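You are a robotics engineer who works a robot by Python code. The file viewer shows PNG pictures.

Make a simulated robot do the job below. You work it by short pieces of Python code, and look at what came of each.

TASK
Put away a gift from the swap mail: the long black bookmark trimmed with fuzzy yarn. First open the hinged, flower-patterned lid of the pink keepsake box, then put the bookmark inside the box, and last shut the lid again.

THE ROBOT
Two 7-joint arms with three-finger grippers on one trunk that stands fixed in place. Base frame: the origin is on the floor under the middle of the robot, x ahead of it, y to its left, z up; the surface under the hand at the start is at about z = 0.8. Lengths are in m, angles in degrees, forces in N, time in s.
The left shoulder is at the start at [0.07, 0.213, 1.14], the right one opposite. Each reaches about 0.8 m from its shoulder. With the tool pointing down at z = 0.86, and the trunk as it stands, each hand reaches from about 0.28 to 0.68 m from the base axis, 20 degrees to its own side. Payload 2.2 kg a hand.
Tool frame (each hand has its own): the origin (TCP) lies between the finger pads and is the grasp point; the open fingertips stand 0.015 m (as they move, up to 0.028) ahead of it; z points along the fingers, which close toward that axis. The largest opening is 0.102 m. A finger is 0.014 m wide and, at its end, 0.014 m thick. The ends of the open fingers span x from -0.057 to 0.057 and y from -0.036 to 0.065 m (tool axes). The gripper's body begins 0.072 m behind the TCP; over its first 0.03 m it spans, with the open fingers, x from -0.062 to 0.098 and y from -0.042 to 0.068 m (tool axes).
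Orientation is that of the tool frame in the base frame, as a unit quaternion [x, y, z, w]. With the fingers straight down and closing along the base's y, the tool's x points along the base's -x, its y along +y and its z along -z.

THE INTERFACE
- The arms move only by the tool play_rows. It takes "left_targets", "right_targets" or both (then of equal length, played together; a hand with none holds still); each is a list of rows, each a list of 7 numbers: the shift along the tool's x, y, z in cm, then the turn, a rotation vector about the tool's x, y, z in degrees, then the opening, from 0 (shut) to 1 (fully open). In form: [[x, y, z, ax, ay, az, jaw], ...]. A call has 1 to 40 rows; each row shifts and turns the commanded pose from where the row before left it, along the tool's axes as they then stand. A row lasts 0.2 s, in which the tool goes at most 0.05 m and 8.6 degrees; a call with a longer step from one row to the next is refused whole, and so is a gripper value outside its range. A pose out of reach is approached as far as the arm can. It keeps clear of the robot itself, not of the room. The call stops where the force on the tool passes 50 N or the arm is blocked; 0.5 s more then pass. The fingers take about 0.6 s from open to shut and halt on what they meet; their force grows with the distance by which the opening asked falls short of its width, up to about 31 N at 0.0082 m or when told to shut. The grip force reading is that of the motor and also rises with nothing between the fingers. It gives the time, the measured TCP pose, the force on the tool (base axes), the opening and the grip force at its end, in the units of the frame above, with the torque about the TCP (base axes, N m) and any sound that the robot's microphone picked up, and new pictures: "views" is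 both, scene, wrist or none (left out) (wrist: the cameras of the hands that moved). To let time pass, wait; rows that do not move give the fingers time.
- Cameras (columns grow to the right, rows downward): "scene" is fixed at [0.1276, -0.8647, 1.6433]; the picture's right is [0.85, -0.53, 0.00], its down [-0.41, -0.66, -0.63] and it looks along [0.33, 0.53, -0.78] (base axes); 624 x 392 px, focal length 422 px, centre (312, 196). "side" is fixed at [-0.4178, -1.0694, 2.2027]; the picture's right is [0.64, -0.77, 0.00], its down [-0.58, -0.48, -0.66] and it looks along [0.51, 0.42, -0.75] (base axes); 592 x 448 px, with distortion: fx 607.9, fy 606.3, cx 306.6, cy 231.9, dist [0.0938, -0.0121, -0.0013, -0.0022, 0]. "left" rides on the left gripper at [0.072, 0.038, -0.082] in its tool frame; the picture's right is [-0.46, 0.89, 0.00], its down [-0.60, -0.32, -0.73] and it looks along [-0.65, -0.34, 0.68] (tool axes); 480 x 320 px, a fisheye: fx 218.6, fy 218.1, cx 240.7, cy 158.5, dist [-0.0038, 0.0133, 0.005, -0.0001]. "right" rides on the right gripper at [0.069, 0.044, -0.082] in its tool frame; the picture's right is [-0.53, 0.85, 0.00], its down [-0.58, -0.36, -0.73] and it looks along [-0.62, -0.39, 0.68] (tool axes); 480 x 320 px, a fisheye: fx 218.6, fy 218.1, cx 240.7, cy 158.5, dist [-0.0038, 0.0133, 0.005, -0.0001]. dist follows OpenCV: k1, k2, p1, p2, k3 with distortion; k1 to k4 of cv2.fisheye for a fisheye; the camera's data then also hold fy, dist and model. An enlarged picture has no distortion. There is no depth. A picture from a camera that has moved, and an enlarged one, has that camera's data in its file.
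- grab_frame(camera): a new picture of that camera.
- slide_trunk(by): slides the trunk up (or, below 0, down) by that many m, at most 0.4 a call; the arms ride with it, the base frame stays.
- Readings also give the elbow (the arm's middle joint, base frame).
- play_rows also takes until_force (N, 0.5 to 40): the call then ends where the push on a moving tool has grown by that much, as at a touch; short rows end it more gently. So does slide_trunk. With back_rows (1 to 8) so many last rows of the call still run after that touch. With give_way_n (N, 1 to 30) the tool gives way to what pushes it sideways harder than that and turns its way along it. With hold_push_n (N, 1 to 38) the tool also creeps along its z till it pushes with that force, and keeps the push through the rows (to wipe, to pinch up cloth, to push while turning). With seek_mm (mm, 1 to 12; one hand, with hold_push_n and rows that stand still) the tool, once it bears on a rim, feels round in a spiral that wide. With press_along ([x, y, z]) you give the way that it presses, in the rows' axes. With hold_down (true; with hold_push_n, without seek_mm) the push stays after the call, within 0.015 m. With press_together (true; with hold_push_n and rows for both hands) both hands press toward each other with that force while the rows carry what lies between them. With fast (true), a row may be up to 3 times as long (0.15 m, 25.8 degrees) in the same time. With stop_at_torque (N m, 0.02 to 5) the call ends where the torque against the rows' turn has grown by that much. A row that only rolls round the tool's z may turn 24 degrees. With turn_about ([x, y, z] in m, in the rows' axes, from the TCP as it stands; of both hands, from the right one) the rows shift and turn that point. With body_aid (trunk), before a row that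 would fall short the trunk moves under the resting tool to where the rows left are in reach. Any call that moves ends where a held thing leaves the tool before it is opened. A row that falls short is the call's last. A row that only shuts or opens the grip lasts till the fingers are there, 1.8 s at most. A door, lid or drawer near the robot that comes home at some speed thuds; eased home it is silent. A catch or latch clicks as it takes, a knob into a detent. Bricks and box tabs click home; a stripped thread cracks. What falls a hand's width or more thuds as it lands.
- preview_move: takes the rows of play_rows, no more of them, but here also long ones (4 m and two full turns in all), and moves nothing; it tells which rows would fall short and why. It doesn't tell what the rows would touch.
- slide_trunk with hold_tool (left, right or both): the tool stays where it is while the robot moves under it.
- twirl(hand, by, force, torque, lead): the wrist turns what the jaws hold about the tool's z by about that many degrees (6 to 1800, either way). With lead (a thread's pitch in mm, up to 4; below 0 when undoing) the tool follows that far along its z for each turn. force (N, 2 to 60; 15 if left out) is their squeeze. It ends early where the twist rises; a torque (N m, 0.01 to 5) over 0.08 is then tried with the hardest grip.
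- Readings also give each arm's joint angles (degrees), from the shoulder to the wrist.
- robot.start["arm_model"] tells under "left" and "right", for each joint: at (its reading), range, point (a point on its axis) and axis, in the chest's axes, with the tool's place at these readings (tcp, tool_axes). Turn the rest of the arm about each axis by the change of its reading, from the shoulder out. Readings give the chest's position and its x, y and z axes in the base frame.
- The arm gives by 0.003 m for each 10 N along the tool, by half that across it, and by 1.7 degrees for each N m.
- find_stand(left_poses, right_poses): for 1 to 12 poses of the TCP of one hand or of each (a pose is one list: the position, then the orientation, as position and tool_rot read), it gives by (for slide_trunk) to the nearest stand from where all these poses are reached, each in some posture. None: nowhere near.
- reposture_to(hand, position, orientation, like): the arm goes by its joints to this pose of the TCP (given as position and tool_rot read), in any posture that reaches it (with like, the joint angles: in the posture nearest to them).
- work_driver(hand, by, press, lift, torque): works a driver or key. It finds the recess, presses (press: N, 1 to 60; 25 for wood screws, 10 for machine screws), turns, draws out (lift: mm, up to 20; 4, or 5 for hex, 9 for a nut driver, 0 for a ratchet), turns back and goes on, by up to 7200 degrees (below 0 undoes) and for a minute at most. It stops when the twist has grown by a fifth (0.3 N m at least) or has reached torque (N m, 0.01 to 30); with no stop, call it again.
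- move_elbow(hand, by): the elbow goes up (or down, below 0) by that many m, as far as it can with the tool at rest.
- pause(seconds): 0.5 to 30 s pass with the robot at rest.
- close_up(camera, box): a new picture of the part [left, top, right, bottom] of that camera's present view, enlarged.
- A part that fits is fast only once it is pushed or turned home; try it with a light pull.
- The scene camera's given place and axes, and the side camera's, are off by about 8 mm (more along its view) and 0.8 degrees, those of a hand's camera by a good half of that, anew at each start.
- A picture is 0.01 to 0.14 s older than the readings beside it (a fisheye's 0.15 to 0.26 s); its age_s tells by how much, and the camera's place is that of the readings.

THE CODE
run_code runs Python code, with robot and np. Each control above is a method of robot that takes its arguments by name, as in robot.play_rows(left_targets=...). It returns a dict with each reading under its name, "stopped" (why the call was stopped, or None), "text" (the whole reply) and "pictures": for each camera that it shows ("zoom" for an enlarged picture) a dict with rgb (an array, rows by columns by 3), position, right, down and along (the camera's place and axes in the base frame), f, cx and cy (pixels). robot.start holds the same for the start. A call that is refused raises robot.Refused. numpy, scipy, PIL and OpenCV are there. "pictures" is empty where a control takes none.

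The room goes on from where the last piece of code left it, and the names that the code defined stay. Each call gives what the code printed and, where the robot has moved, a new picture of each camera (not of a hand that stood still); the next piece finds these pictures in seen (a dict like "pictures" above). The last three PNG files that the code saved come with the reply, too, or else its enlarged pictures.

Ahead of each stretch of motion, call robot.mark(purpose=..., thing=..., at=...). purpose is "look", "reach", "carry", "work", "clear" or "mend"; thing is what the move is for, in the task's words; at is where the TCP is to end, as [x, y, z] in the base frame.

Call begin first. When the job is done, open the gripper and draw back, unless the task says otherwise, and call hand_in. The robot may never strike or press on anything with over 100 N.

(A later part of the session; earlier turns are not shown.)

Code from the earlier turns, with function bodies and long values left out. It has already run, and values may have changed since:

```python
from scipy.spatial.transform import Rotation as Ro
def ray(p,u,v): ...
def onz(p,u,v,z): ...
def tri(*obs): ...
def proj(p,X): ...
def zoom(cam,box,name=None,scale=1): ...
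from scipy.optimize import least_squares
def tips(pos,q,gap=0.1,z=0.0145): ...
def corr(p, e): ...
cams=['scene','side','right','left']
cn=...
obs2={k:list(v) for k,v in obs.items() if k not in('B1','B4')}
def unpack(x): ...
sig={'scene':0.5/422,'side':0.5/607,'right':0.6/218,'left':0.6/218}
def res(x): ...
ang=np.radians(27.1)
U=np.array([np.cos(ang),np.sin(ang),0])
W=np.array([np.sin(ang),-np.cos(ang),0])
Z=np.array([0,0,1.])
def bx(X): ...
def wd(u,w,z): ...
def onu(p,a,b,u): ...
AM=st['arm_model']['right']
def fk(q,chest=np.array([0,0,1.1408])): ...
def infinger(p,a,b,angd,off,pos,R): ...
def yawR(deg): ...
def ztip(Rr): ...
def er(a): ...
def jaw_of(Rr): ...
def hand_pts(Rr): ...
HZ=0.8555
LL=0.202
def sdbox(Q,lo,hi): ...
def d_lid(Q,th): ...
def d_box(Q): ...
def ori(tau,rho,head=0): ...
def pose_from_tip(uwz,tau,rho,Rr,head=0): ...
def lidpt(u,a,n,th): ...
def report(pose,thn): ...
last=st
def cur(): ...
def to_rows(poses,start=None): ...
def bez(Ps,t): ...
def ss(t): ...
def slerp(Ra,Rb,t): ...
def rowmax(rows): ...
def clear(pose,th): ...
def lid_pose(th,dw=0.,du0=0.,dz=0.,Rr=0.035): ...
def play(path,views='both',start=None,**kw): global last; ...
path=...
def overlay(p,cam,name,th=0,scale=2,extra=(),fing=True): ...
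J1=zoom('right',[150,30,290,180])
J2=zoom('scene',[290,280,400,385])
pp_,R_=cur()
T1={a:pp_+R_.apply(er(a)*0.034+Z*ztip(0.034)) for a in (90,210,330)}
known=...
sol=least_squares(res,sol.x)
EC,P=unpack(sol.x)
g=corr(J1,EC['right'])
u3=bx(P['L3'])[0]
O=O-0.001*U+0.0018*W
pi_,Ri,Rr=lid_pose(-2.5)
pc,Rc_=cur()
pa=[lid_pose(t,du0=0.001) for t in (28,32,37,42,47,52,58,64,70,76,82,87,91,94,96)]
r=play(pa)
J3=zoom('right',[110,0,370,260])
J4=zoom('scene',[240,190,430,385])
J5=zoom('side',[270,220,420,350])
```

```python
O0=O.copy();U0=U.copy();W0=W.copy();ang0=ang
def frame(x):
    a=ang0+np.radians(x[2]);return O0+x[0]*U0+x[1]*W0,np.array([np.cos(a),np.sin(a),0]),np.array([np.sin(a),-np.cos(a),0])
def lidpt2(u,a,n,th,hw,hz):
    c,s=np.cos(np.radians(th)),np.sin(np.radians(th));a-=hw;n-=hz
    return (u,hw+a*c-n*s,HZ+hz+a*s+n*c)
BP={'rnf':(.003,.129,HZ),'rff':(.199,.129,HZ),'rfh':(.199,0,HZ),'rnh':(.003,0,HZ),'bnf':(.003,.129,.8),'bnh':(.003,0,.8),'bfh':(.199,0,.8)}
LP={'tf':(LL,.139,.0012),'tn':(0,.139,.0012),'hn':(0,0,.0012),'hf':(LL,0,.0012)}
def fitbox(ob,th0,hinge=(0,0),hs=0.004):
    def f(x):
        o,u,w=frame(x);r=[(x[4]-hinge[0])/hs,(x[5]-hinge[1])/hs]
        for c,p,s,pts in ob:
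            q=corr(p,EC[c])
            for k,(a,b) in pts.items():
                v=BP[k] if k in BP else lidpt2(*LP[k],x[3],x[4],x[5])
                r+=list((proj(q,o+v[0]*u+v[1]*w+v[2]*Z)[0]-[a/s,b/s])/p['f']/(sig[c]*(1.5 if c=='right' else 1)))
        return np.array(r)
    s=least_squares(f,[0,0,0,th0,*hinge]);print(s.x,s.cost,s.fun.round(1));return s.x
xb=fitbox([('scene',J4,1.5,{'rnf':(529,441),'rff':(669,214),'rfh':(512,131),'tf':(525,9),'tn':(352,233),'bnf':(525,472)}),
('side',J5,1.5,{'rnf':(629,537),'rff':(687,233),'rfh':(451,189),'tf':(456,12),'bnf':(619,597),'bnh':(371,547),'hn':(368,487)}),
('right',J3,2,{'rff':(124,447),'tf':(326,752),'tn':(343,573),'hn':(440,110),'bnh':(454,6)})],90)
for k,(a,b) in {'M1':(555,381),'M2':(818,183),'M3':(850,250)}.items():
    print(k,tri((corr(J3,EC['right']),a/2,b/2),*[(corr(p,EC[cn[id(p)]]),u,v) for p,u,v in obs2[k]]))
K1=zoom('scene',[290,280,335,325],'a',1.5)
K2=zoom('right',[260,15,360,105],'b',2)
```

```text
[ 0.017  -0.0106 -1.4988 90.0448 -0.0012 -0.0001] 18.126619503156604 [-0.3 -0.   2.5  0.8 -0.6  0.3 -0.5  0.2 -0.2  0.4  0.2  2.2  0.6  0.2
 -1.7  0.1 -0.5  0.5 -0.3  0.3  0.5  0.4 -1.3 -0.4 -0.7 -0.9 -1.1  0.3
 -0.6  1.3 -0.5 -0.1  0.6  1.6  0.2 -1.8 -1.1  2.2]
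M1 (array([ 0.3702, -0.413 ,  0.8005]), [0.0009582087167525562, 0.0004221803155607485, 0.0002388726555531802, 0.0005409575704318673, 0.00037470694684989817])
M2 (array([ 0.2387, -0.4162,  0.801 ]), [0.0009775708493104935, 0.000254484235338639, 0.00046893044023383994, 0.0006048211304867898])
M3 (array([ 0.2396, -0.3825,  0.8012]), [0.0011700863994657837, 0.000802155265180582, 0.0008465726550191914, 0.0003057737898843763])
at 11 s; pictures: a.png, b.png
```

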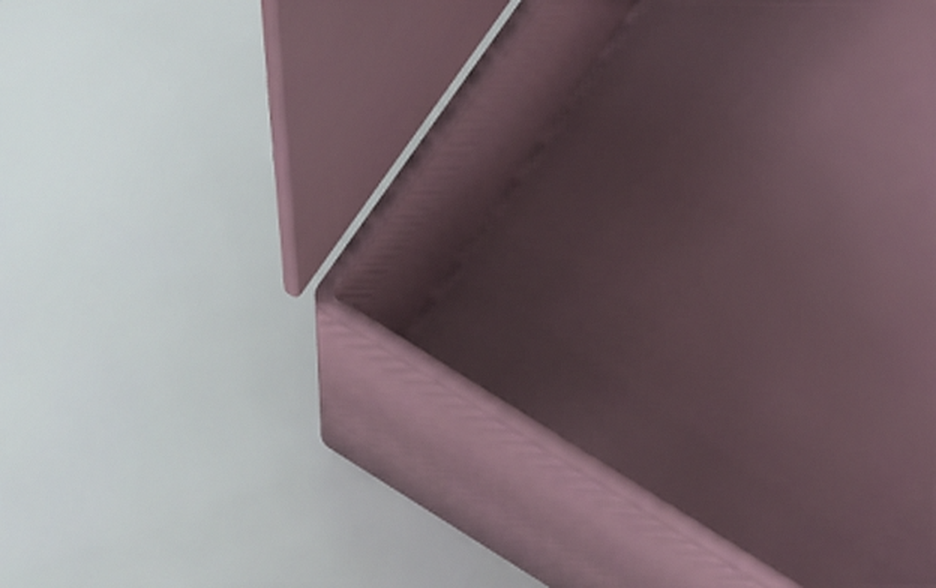

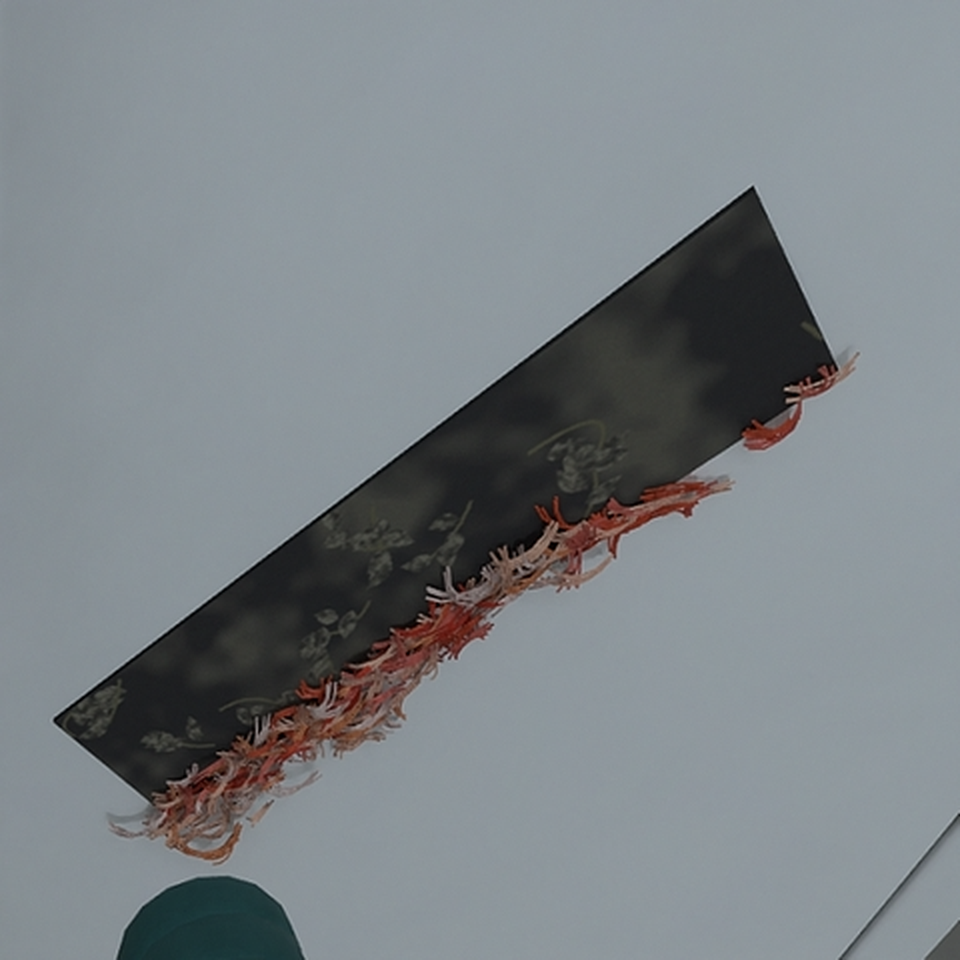

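```python
O,U,W=frame(xb);HW=-0.0012
pc,Rc_=cur();tA=er(330)*0.034+Z*ztip(0.034)
for a in (330,210,90): print(a,bx(pc+Rc_.apply(er(a)*0.034+Z*ztip(0.034))))
tip=pc+Rc_.apply(tA);h0=wd(0,HW,HZ)
ax=np.cross(W,Z)
pa=[]
for d in (1.5,4,7,9.5,11):
    t=h0+Ro.from_rotvec(ax*np.radians(d)).apply(tip-h0)
    R=Ro.from_rotvec(ax*np.radians(d*.6))*Rc_
    pa.append((t-R.apply(tA),R,0.035))
print(bx(t))
r=play(pa)
J3=zoom('right',[110,0,370,260]);overlay(J3,'right','a',th=101)
J4=zoom('scene',[240,190,430,385]);overlay(J4,'scene','b',th=101,scale=1.5)
J5=zoom('side',[270,215,420,345]);overlay(J5,'side','c',th=101,scale=1.5)
```

```text
330 [0.0193 0.0044 0.9637]
210 [ 0.0559 -0.0398  0.9772]
90 [ 0.0015 -0.0515  0.9579]
[ 0.0193 -0.0164  0.9628]
(5, np.float64(0.6609317662782627), np.float64(1.8000000000000023))
stopped None | err [ 0.0004 -0.0004 -0.0002] deg 0.07
time: 12.2
right_position: [0.2841, -0.4894, 0.9862]
right_tool_rot: [-0.602, 0.779, -0.085, 0.156]
right_contact_force: [1.1, -0.8, -0.4]
right_ft_torque: [0.02, 0.0, 0.02]
right_finger_gap: 0.054
right_finger_force: 0.0
right_joint angles: [-43.4, 56.8, 75.4, 124.1, 85.8, -104.3, -72.2]
right_elbow: [-0.0198, -0.481, 1.0327]
right joints allow a turn about the tool's z of: [240.0, -100.0]
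trunk travel left (down, up): [-0.678, 0.262]
chest position: [-0.0003, 0.0, 1.1381]
chest axes: [[1.0, 0.0, 0.0001], [0.0, 1.0, -0.0001], [-0.0001, 0.0001, 1.0]]
at 12 s; pictures: scene, right, side, a.png, b.png, c.png
```

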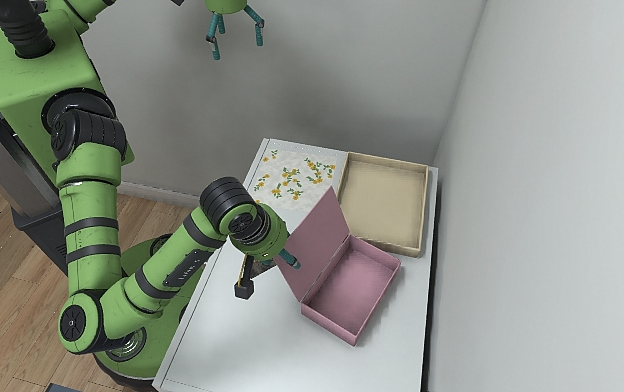

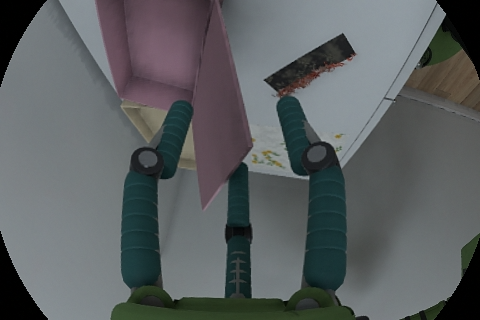

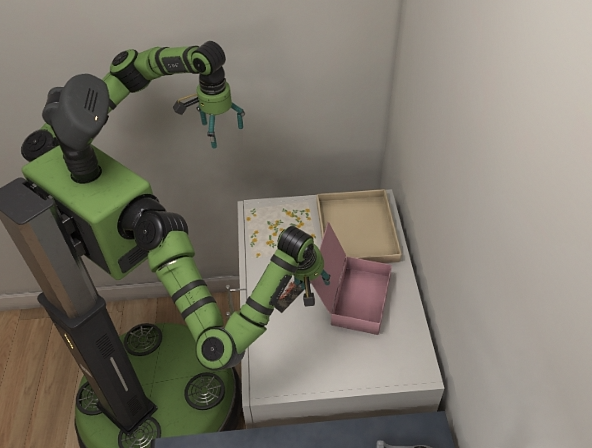

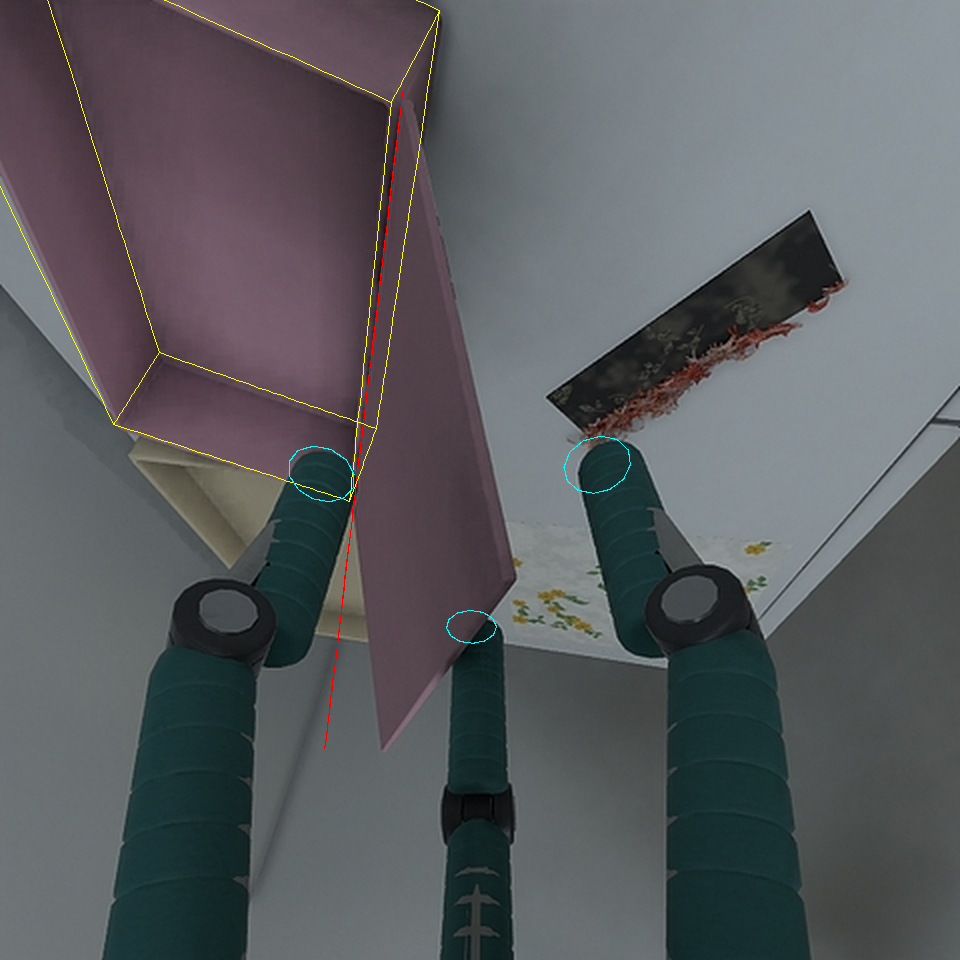

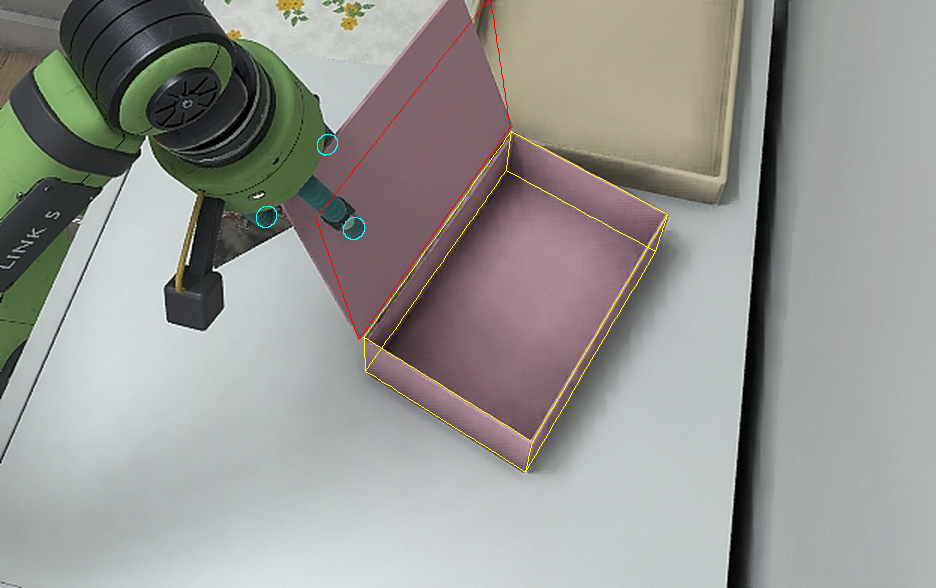

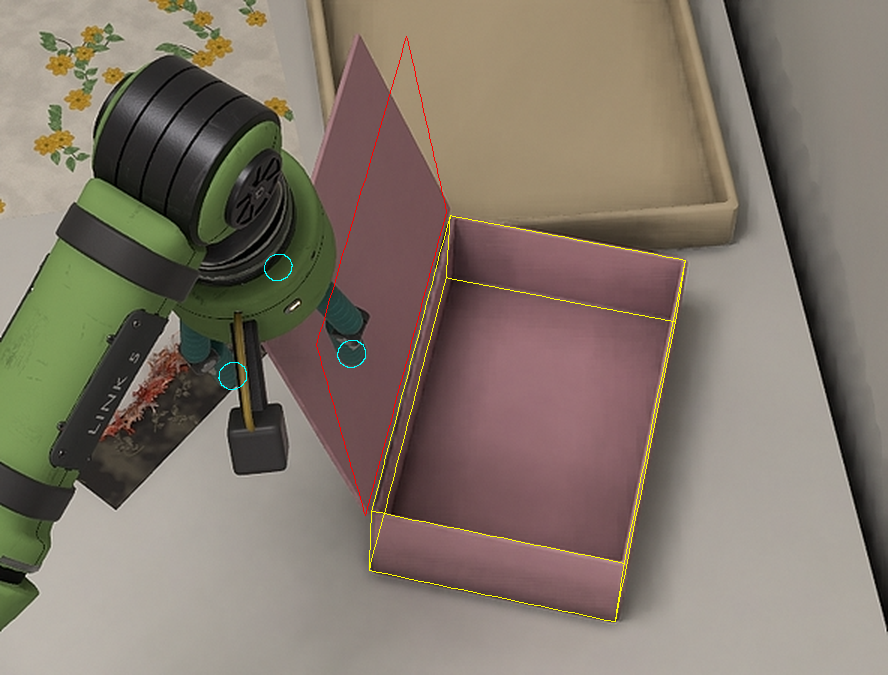

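```python
xb2=fitbox([('scene',J4,1.5,{'rnf':(529,441),'rff':(669,214),'rfh':(512,131),'bnf':(525,472)}),
('side',J5,1.5,{'rnf':(629,563),'rff':(687,259),'rfh':(451,215),'tf':(358,34),'bnf':(619,623),'bnh':(371,573)}),
('right',J3,2,{'tf':(384,751),'tn':(512,578),'hn':(407,103)})],110)
for a in (330,210,90):
    pc,Rc_=cur();print(a,bx(pc+Rc_.apply(er(a)*0.034+Z*ztip(0.034))))
report((pc-W*HW,Rc_,0.034),101)
K1=zoom('right',[205,135,275,205],'a',2)
K2=zoom('scene',[275,205,325,250],'b',1.5)
```

```text
[  0.0179  -0.0109  -1.782  112.526   -0.0013  -0.0008] 12.439590646866657 [-0.3 -0.2  2.4  0.4  0.1  0.3  0.4 -0.1  0.5 -0.2 -1.9 -0.2  0.   0.4
  0.3 -0.2 -1.1  0.2 -1.5 -0.6 -0.8 -1.6 -0.1 -1.6 -0.3  1.4  0.3 -1.7]
330 [ 0.0195 -0.0158  0.9626]
210 [ 0.0561 -0.0612  0.9709]
90 [ 0.0017 -0.0706  0.9504]
101 tipA [ 0.0185 -0.0149  0.9654] box 0.1039 A reach 0.325 [(86.0, 'A', 92.75, 'A'), (101.5, 'A', 112.0, 'B'), (129.0, 'C', 140.75, 'C')]
at 12 s; pictures: a.png, b.png
```

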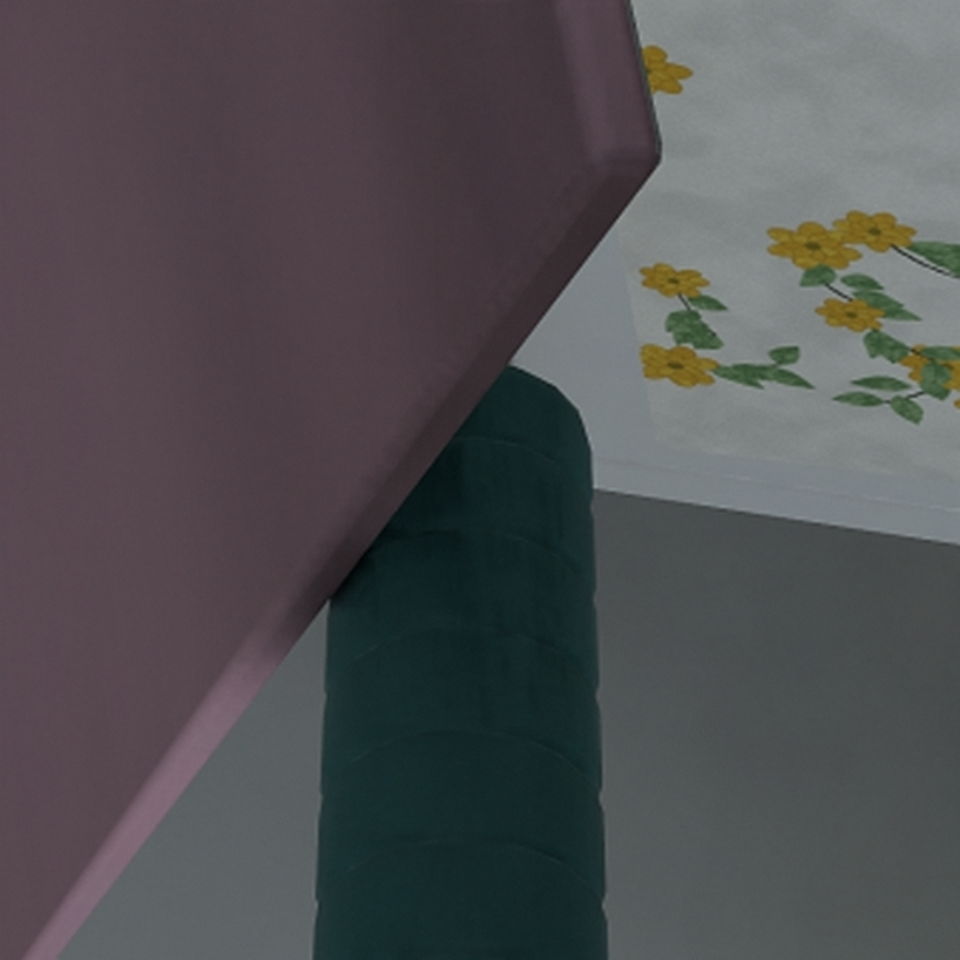

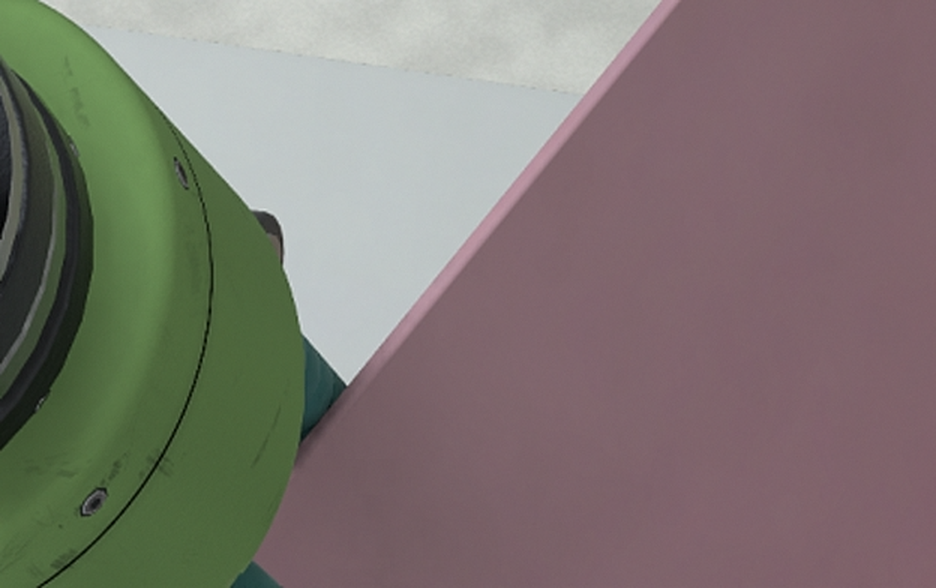

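```python
O,U,W=frame((xb+xb2)/2);h0=wd(0,HW,HZ);ax=np.cross(W,Z)
pc,Rc_=cur();tB=lambda Rr: er(210)*Rr+Z*ztip(Rr)
tip=pc+Rc_.apply(tB(.034));rad=(tip-h0)-U*((tip-h0)@U);rad/=np.linalg.norm(rad)
pa=[]
for s in (.1,.3,.55,.78,.93,1):
    d=12*s;Rr=.034+.011*s
    t=h0+Ro.from_rotvec(ax*np.radians(d)).apply(tip-h0-rad*.003*s)
    R=Ro.from_rotvec(ax*np.radians(d*.3))*Rc_
    pa.append((t-R.apply(tB(Rr)),R,Rr+.001))
    report((pa[-1][0]-W*HW,R,Rr),105)
r=play(pa)
J3=zoom('right',[110,0,370,260]);overlay(J3,'right','a',th=124)
J4=zoom('scene',[240,170,430,365]);overlay(J4,'scene','b',th=124,scale=1.5)
J5=zoom('side',[270,215,420,345]);overlay(J5,'side','c',th=124,scale=1.5)
```

```text
105 tipA [ 0.0168 -0.0156  0.9639] box 0.1025 A reach 0.321 [(90.0, 'A', 93.0, 'A'), (102.0, 'A', 113.0, 'B'), (121.25, 'B', 121.5, 'C'), (130.5, 'C', 144.75, 'C')]
105 tipA [ 0.0145 -0.0169  0.9608] box 0.0996 A reach 0.314 [(90.0, 'Ak', 94.0, 'A'), (103.0, 'A', 115.0, 'B'), (123.75, 'B', 126.5, 'C'), (132.5, 'C', 144.75, 'C')]
105 tipA [ 0.0115 -0.0184  0.9568] box 0.0959 A reach 0.306 [(90.0, 'Ak', 93.5, 'Ak'), (104.25, 'A', 117.75, 'B'), (126.75, 'B', 144.75, 'C')]
105 tipA [ 0.0088 -0.0196  0.9529] box 0.0924 A reach 0.299 [(90.0, 'Ak', 94.25, 'Ak'), (105.5, 'A', 120.25, 'B'), (129.5, 'B', 144.75, 'C')]
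105 tipA [ 0.007  -0.0202  0.9504] box 0.0900 A reach 0.295 [(90.0, 'Ak', 95.75, 'Ak'), (106.25, 'A', 121.75, 'B'), (131.25, 'B', 144.75, 'C')]
105 tipA [ 0.0062 -0.0205  0.9492] box 0.0889 A reach 0.293 [(90.0, 'Ak', 96.5, 'A'), (106.75, 'A', 122.5, 'B'), (132.0, 'B', 144.75, 'C')]
(6, np.float64(0.7467911766307123), np.float64(0.9000000000000025))
stopped None | err [-0.0003 -0.     -0.0006] deg 0.51
time: 13.8
right_position: [0.2687, -0.4777, 0.9626]
right_tool_rot: [-0.608, 0.772, -0.113, 0.148]
right_contact_force: [-0.5, -0.3, 1.4]
right_ft_torque: [0.0, 0.0, -0.02]
right_finger_gap: 0.0743
right_finger_force: 0.0
right_joint angles: [-44.6, 50.0, 74.4, 131.3, 80.8, -102.1, -73.8]
right_elbow: [-0.0462, -0.4612, 1.0099]
right joints allow a turn about the tool's z of: [240.0, -100.0]
trunk travel left (down, up): [-0.678, 0.262]
chest position: [-0.0002, -0.0001, 1.1381]
chest axes: [[1.0, 0.0, 0.0], [0.0, 1.0, 0.0], [0.0, 0.0, 1.0]]
at 14 s; pictures: scene, right, side, a.png, b.png, c.png
```

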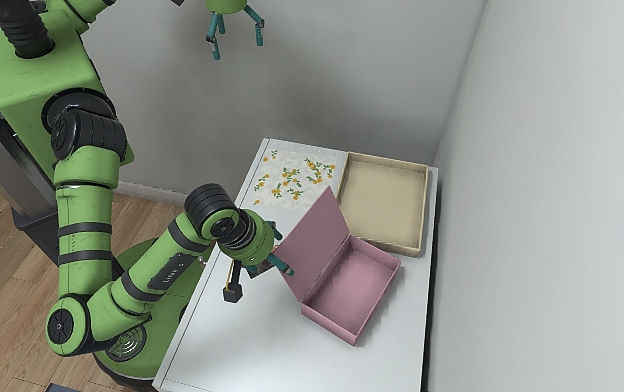

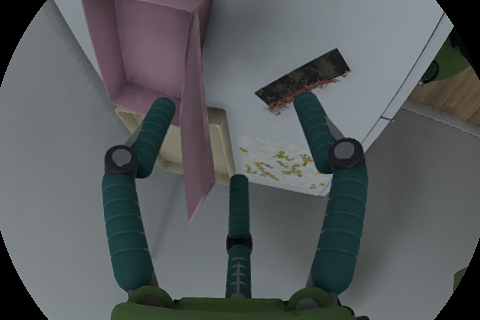

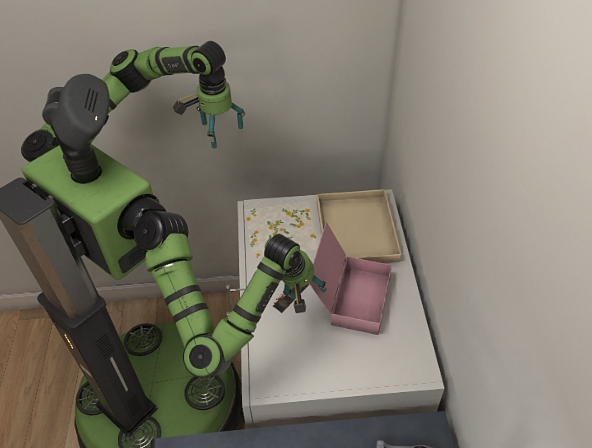

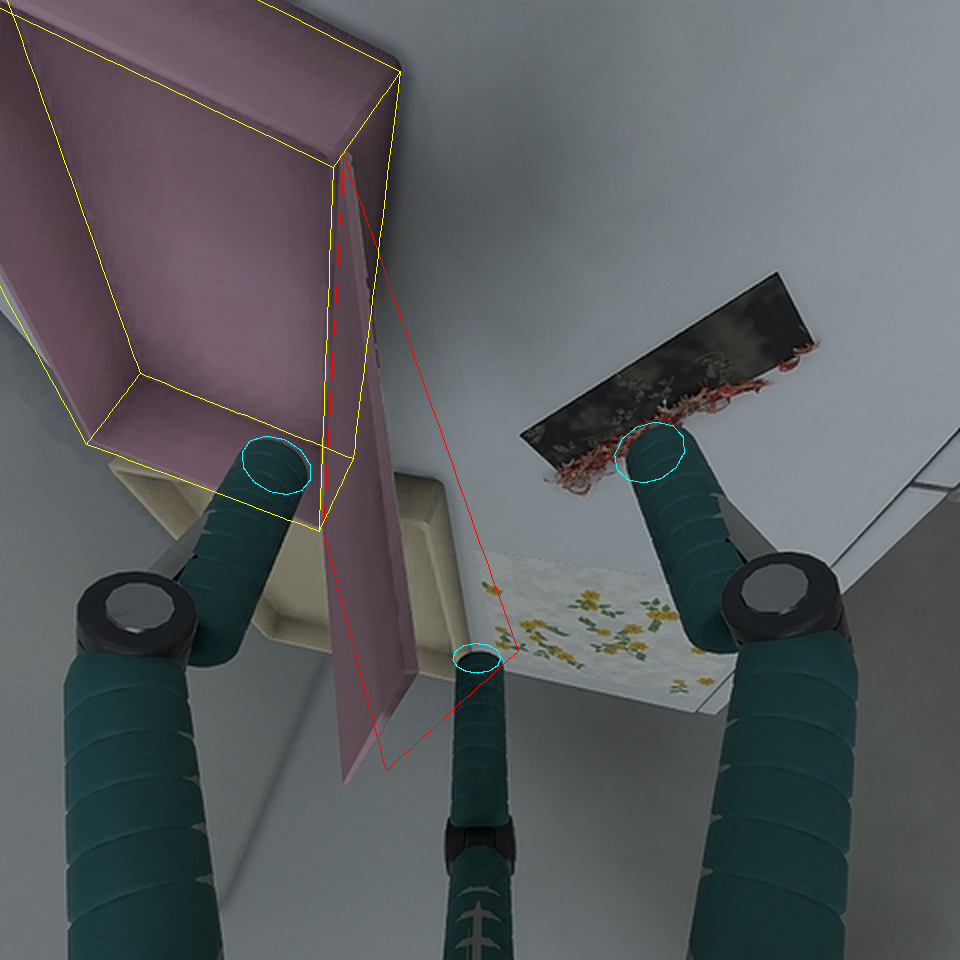

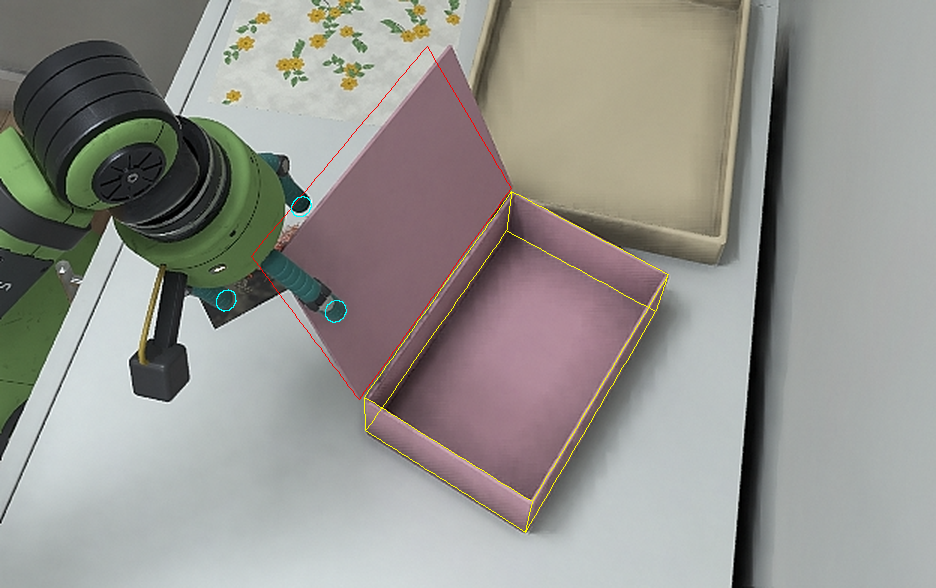

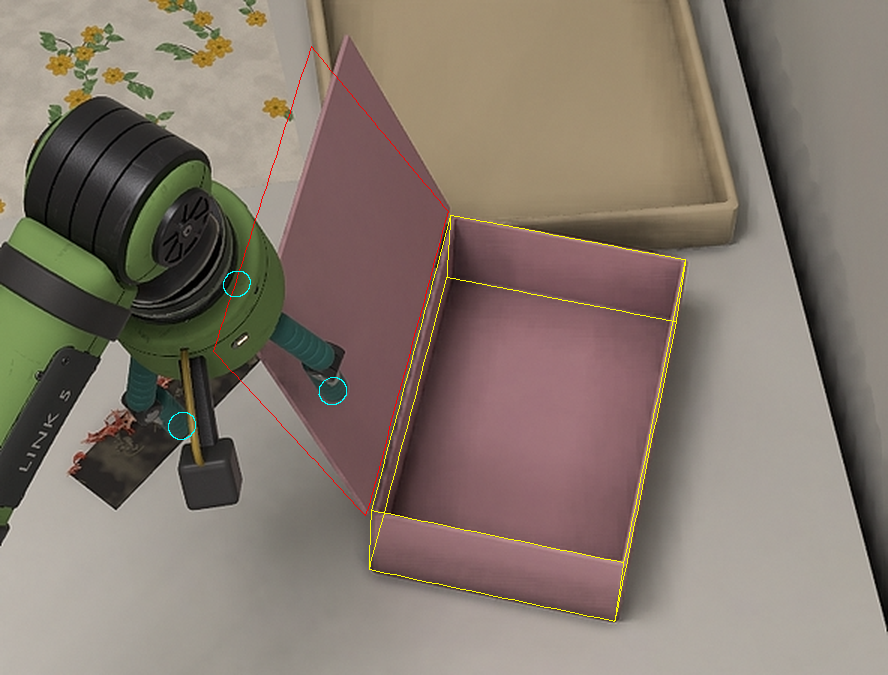

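```python
xb3=fitbox([('scene',J4,1.5,{'rnf':(529,501),'rff':(669,274),'rfh':(512,191),'bnf':(525,532),'tf':(450,45)}),
('side',J5,1.5,{'rnf':(629,563),'rff':(687,259),'rfh':(451,215),'tf':(347,36),'bnf':(619,623),'bnh':(371,573)}),
('right',J3,2,{'tf':(344,783),'tn':(411,673),'hn':(347,156)})],115)
TH=xb3[3]
for k,(a,b) in {'M1':(519,434),'M2':(778,272),'M3':(816,345)}.items():
    print(k,tri((corr(J3,EC['right']),a/2,b/2),*[(corr(p,EC[cn[id(p)]]),u,v) for p,u,v in obs2[k]]))
rng=np.array(AM['range']);mid=rng.mean(1);half=(rng[:,1]-rng[:,0])/2
def jac(q,ch):
    p,R,_=fk(q,ch);J=np.zeros((6,7))
    for i in range(7):
        q2=np.array(q,float);q2[i]+=.01;p2,R2,_=fk(q2,ch);J[:,i]=np.r_[p2-p,(R2*R.inv()).as_rotvec()]/.01
    return p,R,J
def ik(q,pt,Rt,ch=np.array([0,0,1.139]),it=4):
    q=np.array(q,float)
    for _ in range(it):
        p,R,J=jac(q,ch);q+=np.linalg.pinv(J)@np.r_[pt-p,(Rt*R.inv()).as_rotvec()]
    return q
q=np.array(AM['at'])
for p_,R_,_ in path: q=ik(q,p_,R_)
print('min-norm',q.round(1),fk(q)[2][3])
hist=[[4.4,66.5,43.5,31.6,87.6,-94.5,-62.3],[6.6,63.7,41.0,35.1,86.7,-92.2,-59.9],[-10.7,58.6,58.7,63.6,87.4,-97.0,-67.2],[-43.0,62.1,74.2,112.5,90.5,-105.2,-75.3],[-43.4,56.8,75.4,124.1,85.8,-104.3,-72.2],[-44.6,50.0,74.4,131.3,80.8,-102.1,-73.8]]
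for a,b in zip(hist,hist[1:]):
    pa_,Ra,_=fk(a);pb,Rb,_=fk(b);q=np.array(a)
    for t in np.linspace(0,1,8)[1:]: q=ik(q,pa_+(pb-pa_)*t,slerp(Ra,Rb,t),np.array([0,0,1.1408]))
    print(q.round(1),b)
pv=robot.preview_move(right_targets=to_rows([(np.array([.3,-.39,.83]),yawR(61),.044)]));print({k:v for k,v in pv.items() if k!='pictures'})
```

```text
[  0.0174  -0.0108  -1.6541 114.9169  -0.0006  -0.0009] 9.244237390245921 [-0.2 -0.2  2.4  0.8 -0.2  0.5 -0.   0.3  0.5  0.2 -0.3  1.3 -1.8 -0.
 -0.2  0.4 -0.   0.1 -0.5  0.8 -1.4 -0.5 -0.8 -1.3  0.  -0.4 -0.2  0.4
 -0.1  0.6]
M1 (array([ 0.3703, -0.4132,  0.7996]), [0.0013753034944275662, 0.0002692495902867537, 0.0008048315388794091, 0.00045289865702553356, 0.0005912100660862382])
M2 (array([ 0.2384, -0.4165,  0.8003]), [0.0014716456680360437, 0.00048007609005378324, 0.00046132739895499706, 0.0007530352965568375])
M3 (array([ 0.2393, -0.3828,  0.8005]), [0.0012533586842324838, 0.0010284821802984206, 0.0004007503702975685, 3.508223251929444e-05])
min-norm [  13.4   62.    56.5   33.3   66.5 -100.8  -62.8] [ 0.1134 -0.4909  1.0275]
[  6.5  63.7  40.9  35.1  86.9 -92.1 -59.9] [6.6, 63.7, 41.0, 35.1, 86.7, -92.2, -59.9]
[-10.8  58.6  58.7  63.6  87.5 -97.  -67.2] [-10.7, 58.6, 58.7, 63.6, 87.4, -97.0, -67.2]
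[ -25.2   58.9   65.6  112.5   84.4 -115.2  -75.8] [-43.0, 62.1, 74.2, 112.5, 90.5, -105.2, -75.3]
[ -43.7   56.8   75.6  124.1   85.9 -104.1  -72.2] [-43.4, 56.8, 75.4, 124.1, 85.8, -104.3, -72.2]
[ -44.9   50.    74.5  131.3   80.9 -101.9  -73.8] [-44.6, 50.0, 74.4, 131.3, 80.8, -102.1, -73.8]
{'stopped': None, 'text': 'every row is in reach', 'every row is in reach': ''}
at 14 s; pictures: scene, side
```

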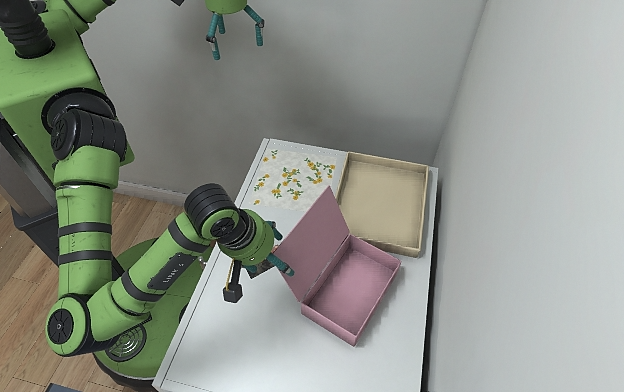

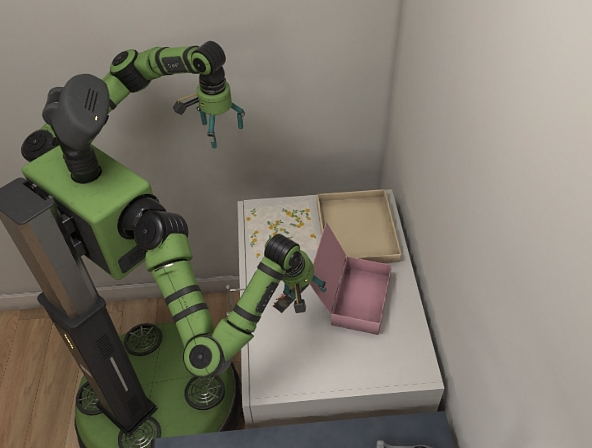

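```python
O,U,W=frame((xb+xb2+xb3)/3);TH=115.3
M1=np.array([.3703,-.4131,.8]);M2=np.array([.2387,-.4163,.8])
ml=(M1-M2)/np.linalg.norm(M1-M2);mn=np.cross(Z,ml);mh=np.degrees(np.arctan2(ml[1],ml[0]))
Rg=yawR(60+mh);pg=(M1+M2)/2+mn*0.031
def resample(fn,N,ease=ss,wrot=0.003):
    ts=np.linspace(0,1,400);Ps=[fn(t) for t in ts]
    d=[0]+[np.hypot(np.linalg.norm(b[0]-a[0]),wrot*np.degrees((a[1].inv()*b[1]).magnitude())) for a,b in zip(Ps,Ps[1:])]
    s=np.cumsum(d);s/=s[-1]
    return [fn(np.interp(ease(i/N),s,ts)) for i in range(1,N+1)]
pc,Rc_=cur();pe=pg+Z*(ztip(.044)+0.012)
print(bx(pc),bx(pe))
pa=resample(lambda t:(bez([pc,pc-U*.055-W*.002,wd(-.035,-.115,.95),wd(.045,-.145,.92),pe+Z*.05,pe],t),slerp(Rc_,Rg,ss((t-.1)/.75)),.045),13)
def simarm(pa,q,th=TH,ch=1.1385):
    ch=np.array([0,0,ch])
    for ps in pa:
        q=ik(q,ps[0],ps[1],ch);pts=fk(q,ch)[2]
        fa=bx(np.vstack([np.linspace(pts[3],pts[4],8),np.linspace(pts[4],pts[5],16)]))
        print(bx(ps[0]),clear(ps,th),'fore %.3f'%d_lid(fa,th).min(),'elb',pts[3].round(2),q.round(0))
    return q
q=simarm(pa,last['right_joint angles'])
bh=np.degrees(np.arctan2(U[1],U[0]));Rb=yawR(60+bh)
pg2=pg+Z*.027;pb=wd(.101,.057,.833)
pb_=resample(lambda t:(bez([pg2,pg2+Z*.2-W*.01,pg2+Z*.30,pb+Z*.30,pb+Z*.2,pb],t),slerp(Rg,Rb,ss((t-.02)/.4)),.032),18)
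print();q=simarm(pb_,q)
```

```text
[ 0.0074 -0.0689  0.9626] [ 0.0794 -0.1387  0.8353]
[ 0.0034 -0.0692  0.9626] lid 0.0128 A box 0.0886 A table 0.1211 C fore 0.194 elb [-0.05 -0.46  1.01] [ -45.   50.   75.  131.   81. -102.  -74.]
[-0.0076 -0.0712  0.9621] lid 0.0128 A box 0.0893 A table 0.1206 C fore 0.199 elb [-0.05 -0.45  1.01] [ -45.   48.   77.  132.   81. -103.  -76.]
[-0.0204 -0.0805  0.9586] lid 0.0164 A box 0.0912 A table 0.1175 C fore 0.205 elb [-0.07 -0.45  1.  ] [ -46.   45.   78.  133.   82. -105.  -77.]
[-0.0183 -0.096   0.9506] lid 0.0170 A box 0.0901 A table 0.1115 C fore 0.200 elb [-0.07 -0.45  1.  ] [ -47.   45.   77.  136.   81. -106.  -71.]
[-0.0062 -0.1093  0.9409] lid 0.0152 Ak box 0.0880 A table 0.1043 C fore 0.188 elb [-0.06 -0.46  1.01] [ -48.   49.   72.  138.   80. -107.  -63.]
[ 0.0101 -0.1201  0.9298] lid 0.0105 Ak box 0.0872 A table 0.0959 C fore 0.175 elb [-0.04 -0.47  1.02] [ -48.   54.   66.  139.   79. -106.  -53.]
[ 0.0282 -0.1285  0.9169] lid 0.0215 Ak box 0.0882 A table 0.0857 C fore 0.160 elb [-0.02 -0.49  1.04] [ -47.   60.   59.  138.   79. -104.  -44.]
[ 0.0462 -0.1345  0.9021] lid 0.0313 palm box 0.0892 A table 0.0732 C fore 0.146 elb [ 0.01 -0.5   1.06] [ -47.   66.   52.  136.   79. -101.  -37.]
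[ 0.062  -0.1378  0.885 ] lid 0.0335 palm box 0.0900 A table 0.0577 C fore 0.132 elb [ 0.03 -0.51  1.07] [-46.  72.  45. 133.  79. -96. -32.]
[ 0.073  -0.1389  0.8667] lid 0.0354 palm box 0.0876 Ak table 0.0398 A fore 0.122 elb [ 0.05 -0.51  1.09] [-46.  77.  39. 131.  78. -90. -29.]
[ 0.0781 -0.1389  0.8505] lid 0.0332 wrist box 0.0825 Ak table 0.0236 A fore 0.112 elb [ 0.06 -0.51  1.09] [-47.  79.  35. 130.  76. -85. -28.]
[ 0.0793 -0.1387  0.8394] lid 0.0297 wrist box 0.0804 Ak table 0.0125 A fore 0.106 elb [ 0.06 -0.51  1.1 ] [-48.  80.  33. 129.  75. -83. -28.]
[ 0.0794 -0.1387  0.8353] lid 0.0288 wrist box 0.0800 Ak table 0.0084 A fore 0.104 elb [ 0.06 -0.51  1.1 ] [-48.  80.  32. 129.  75. -82. -28.]

[ 0.0794 -0.139   0.8324] lid 0.0285 wrist box 0.0920 Ak table 0.0014 A fore 0.102 elb [ 0.06 -0.51  1.1 ] [-48.  81.  32. 129.  74. -81. -27.]
[ 0.0794 -0.1397  0.8478] lid 0.0331 wrist box 0.0937 Ak table 0.0168 A fore 0.111 elb [ 0.06 -0.51  1.09] [-47.  80.  34. 130.  76. -85. -28.]
[ 0.0795 -0.1405  0.872 ] lid 0.0359 palm box 0.1004 Ak table 0.0410 A fore 0.126 elb [ 0.06 -0.51  1.09] [-45.  79.  38. 131.  79. -90. -28.]
[ 0.0795 -0.1407  0.9034] lid 0.0355 palm box 0.1066 A table 0.0724 A fore 0.144 elb [ 0.06 -0.51  1.09] [-43.  78.  43. 132.  83. -95. -29.]
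[ 0.0798 -0.1389  0.9403] lid 0.0327 Ak box 0.1176 A table 0.1093 A fore 0.166 elb [ 0.06 -0.51  1.1 ] [ -40.   79.   48.  132.   89. -101.  -32.]
[ 0.0805 -0.1331  0.9803] lid 0.0297 Ak box 0.1366 A table 0.1494 A fore 0.188 elb [ 0.07 -0.52  1.11] [ -37.   82.   53.  130.   95. -107.  -36.]
[ 0.0819 -0.12    1.0206] lid 0.0247 A box 0.1595 A table 0.1896 A fore 0.210 elb [ 0.08 -0.52  1.13] [ -33.   85.   57.  124.  100. -111.  -44.]
[ 0.0847 -0.0945  1.0572] lid 0.0455 A box 0.1814 A table 0.2262 A fore 0.229 elb [ 0.09 -0.52  1.15] [ -31.   89.   59.  116.  102. -115.  -55.]
[ 0.0893 -0.0509  1.0792] lid 0.0678 B box 0.1936 A table 0.2483 A fore 0.241 elb [ 0.11 -0.51  1.17] [ -31.   94.   59.  104.  100. -116.  -67.]
[ 0.0945 -0.0028  1.0693] lid 0.0691 B box 0.1837 B table 0.2383 A fore 0.242 elb [ 0.12 -0.51  1.18] [ -34.   97.   56.   92.   97. -111.  -77.]
[0.0981 0.03   1.0335] lid 0.0715 C box 0.1474 C table 0.2025 A fore 0.231 elb [ 0.12 -0.51  1.18] [ -39.   98.   53.   86.   95. -104.  -83.]
[0.0998 0.0463 0.9899] lid 0.0676 C box 0.1067 B table 0.1589 A fore 0.212 elb [ 0.13 -0.51  1.17] [-44.  97.  50.  83.  95. -96. -86.]
[0.1006 0.0533 0.9476] lid 0.0558 C box 0.0692 C table 0.1166 A fore 0.190 elb [ 0.13 -0.51  1.16] [-49.  97.  47.  82.  95. -89. -87.]
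[0.1009 0.056  0.9097] lid 0.0421 C box 0.0408 C table 0.0787 A fore 0.170 elb [ 0.13 -0.51  1.16] [-54.  98.  45.  82.  96. -82. -88.]
[0.101  0.0568 0.878 ] lid 0.0338 C box 0.0299 A table 0.0470 A fore 0.152 elb [ 0.14 -0.51  1.16] [-58.  99.  43.  81.  98. -76. -89.]
[0.101  0.057  0.8538] lid 0.0319 Ck box 0.0250 Ak table 0.0229 A fore 0.138 elb [ 0.15 -0.51  1.15] [-62. 101.  41.  80.  99. -71. -89.]
[0.101  0.057  0.8384] lid 0.0269 Ck box 0.0187 Ak table 0.0074 A fore 0.129 elb [ 0.15 -0.5   1.15] [-64. 102.  41.  79. 100. -68. -89.]
[0.101 0.057 0.833] lid 0.0265 Ck box 0.0182 Ak table 0.0020 A fore 0.126 elb [ 0.15 -0.5   1.15] [-65. 102.  40.  78. 101. -67. -90.]
at 14 s; pictures: none, as the robot has not moved
```

```python
pa=resample(lambda t:(bez([pc,pc-U*.055-W*.002,wd(-.042,-.122,.95),wd(.04,-.148,.92),pe+Z*.05,pe],t),slerp(Rc_,Rg,ss((t-.1)/.75)),.045),13)
print([clear(x,TH)[:14] for x in pa])
robot.mark(purpose='reach',thing='black bookmark trimmed with fuzzy yarn',at=[float(x) for x in pg+Z*.024])
r=play(pa)
M3=M2+mn*.0337;M4=M1+mn*.0337
ex=[(a+Z*.001,b+Z*.001) for a,b in ((M1,M2),(M2,M3),(M3,M4),(M4,M1))]
J6=zoom('right',[130,20,350,240]);overlay(J6,'right','a',th=TH,extra=ex)
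J7=zoom('scene',[225,205,325,295]);overlay(J7,'scene','b',th=TH,scale=1.5,extra=ex)
J8=zoom('side',[250,245,340,325]);overlay(J8,'side','c',th=TH,scale=1.5,extra=ex)
```

```text
['lid 0.0128 A b', 'lid 0.0127 A b', 'lid 0.0171 A b', 'lid 0.0202 A b', 'lid 0.0197 Ak ', 'lid 0.0148 Ak ', 'lid 0.0238 Ak ', 'lid 0.0333 pal', 'lid 0.0347 pal', 'lid 0.0359 pal', 'lid 0.0334 wri', 'lid 0.0297 wri', 'lid 0.0288 wri']
(13, np.float64(2.4576834753490897), np.float64(4.972830374401726))
stopped None | err [0.0009 0.0005 0.0002] deg 0.12
time: 16.9
right_position: [0.3046, -0.3832, 0.8355]
right_tool_rot: [-0.511, 0.86, 0.0, -0.001]
right_contact_force: [0.6, -0.1, 0.3]
right_ft_torque: [0.0, -0.01, -0.01]
right_finger_gap: 0.0743
right_finger_force: 0.1
right_joint angles: [-44.4, 79.8, 28.8, 128.6, 74.1, -82.3, -27.8]
right_elbow: [0.0583, -0.5128, 1.0957]
right joints allow a turn about the tool's z of: [210.0, -140.0]
trunk travel left (down, up): [-0.678, 0.262]
chest position: [0.0003, -0.0, 1.1397]
chest axes: [[1.0, 0.0, 0.0], [0.0, 1.0, 0.0], [0.0, 0.0, 1.0]]
at 17 s; pictures: scene, right, side, a.png, b.png, c.png
```

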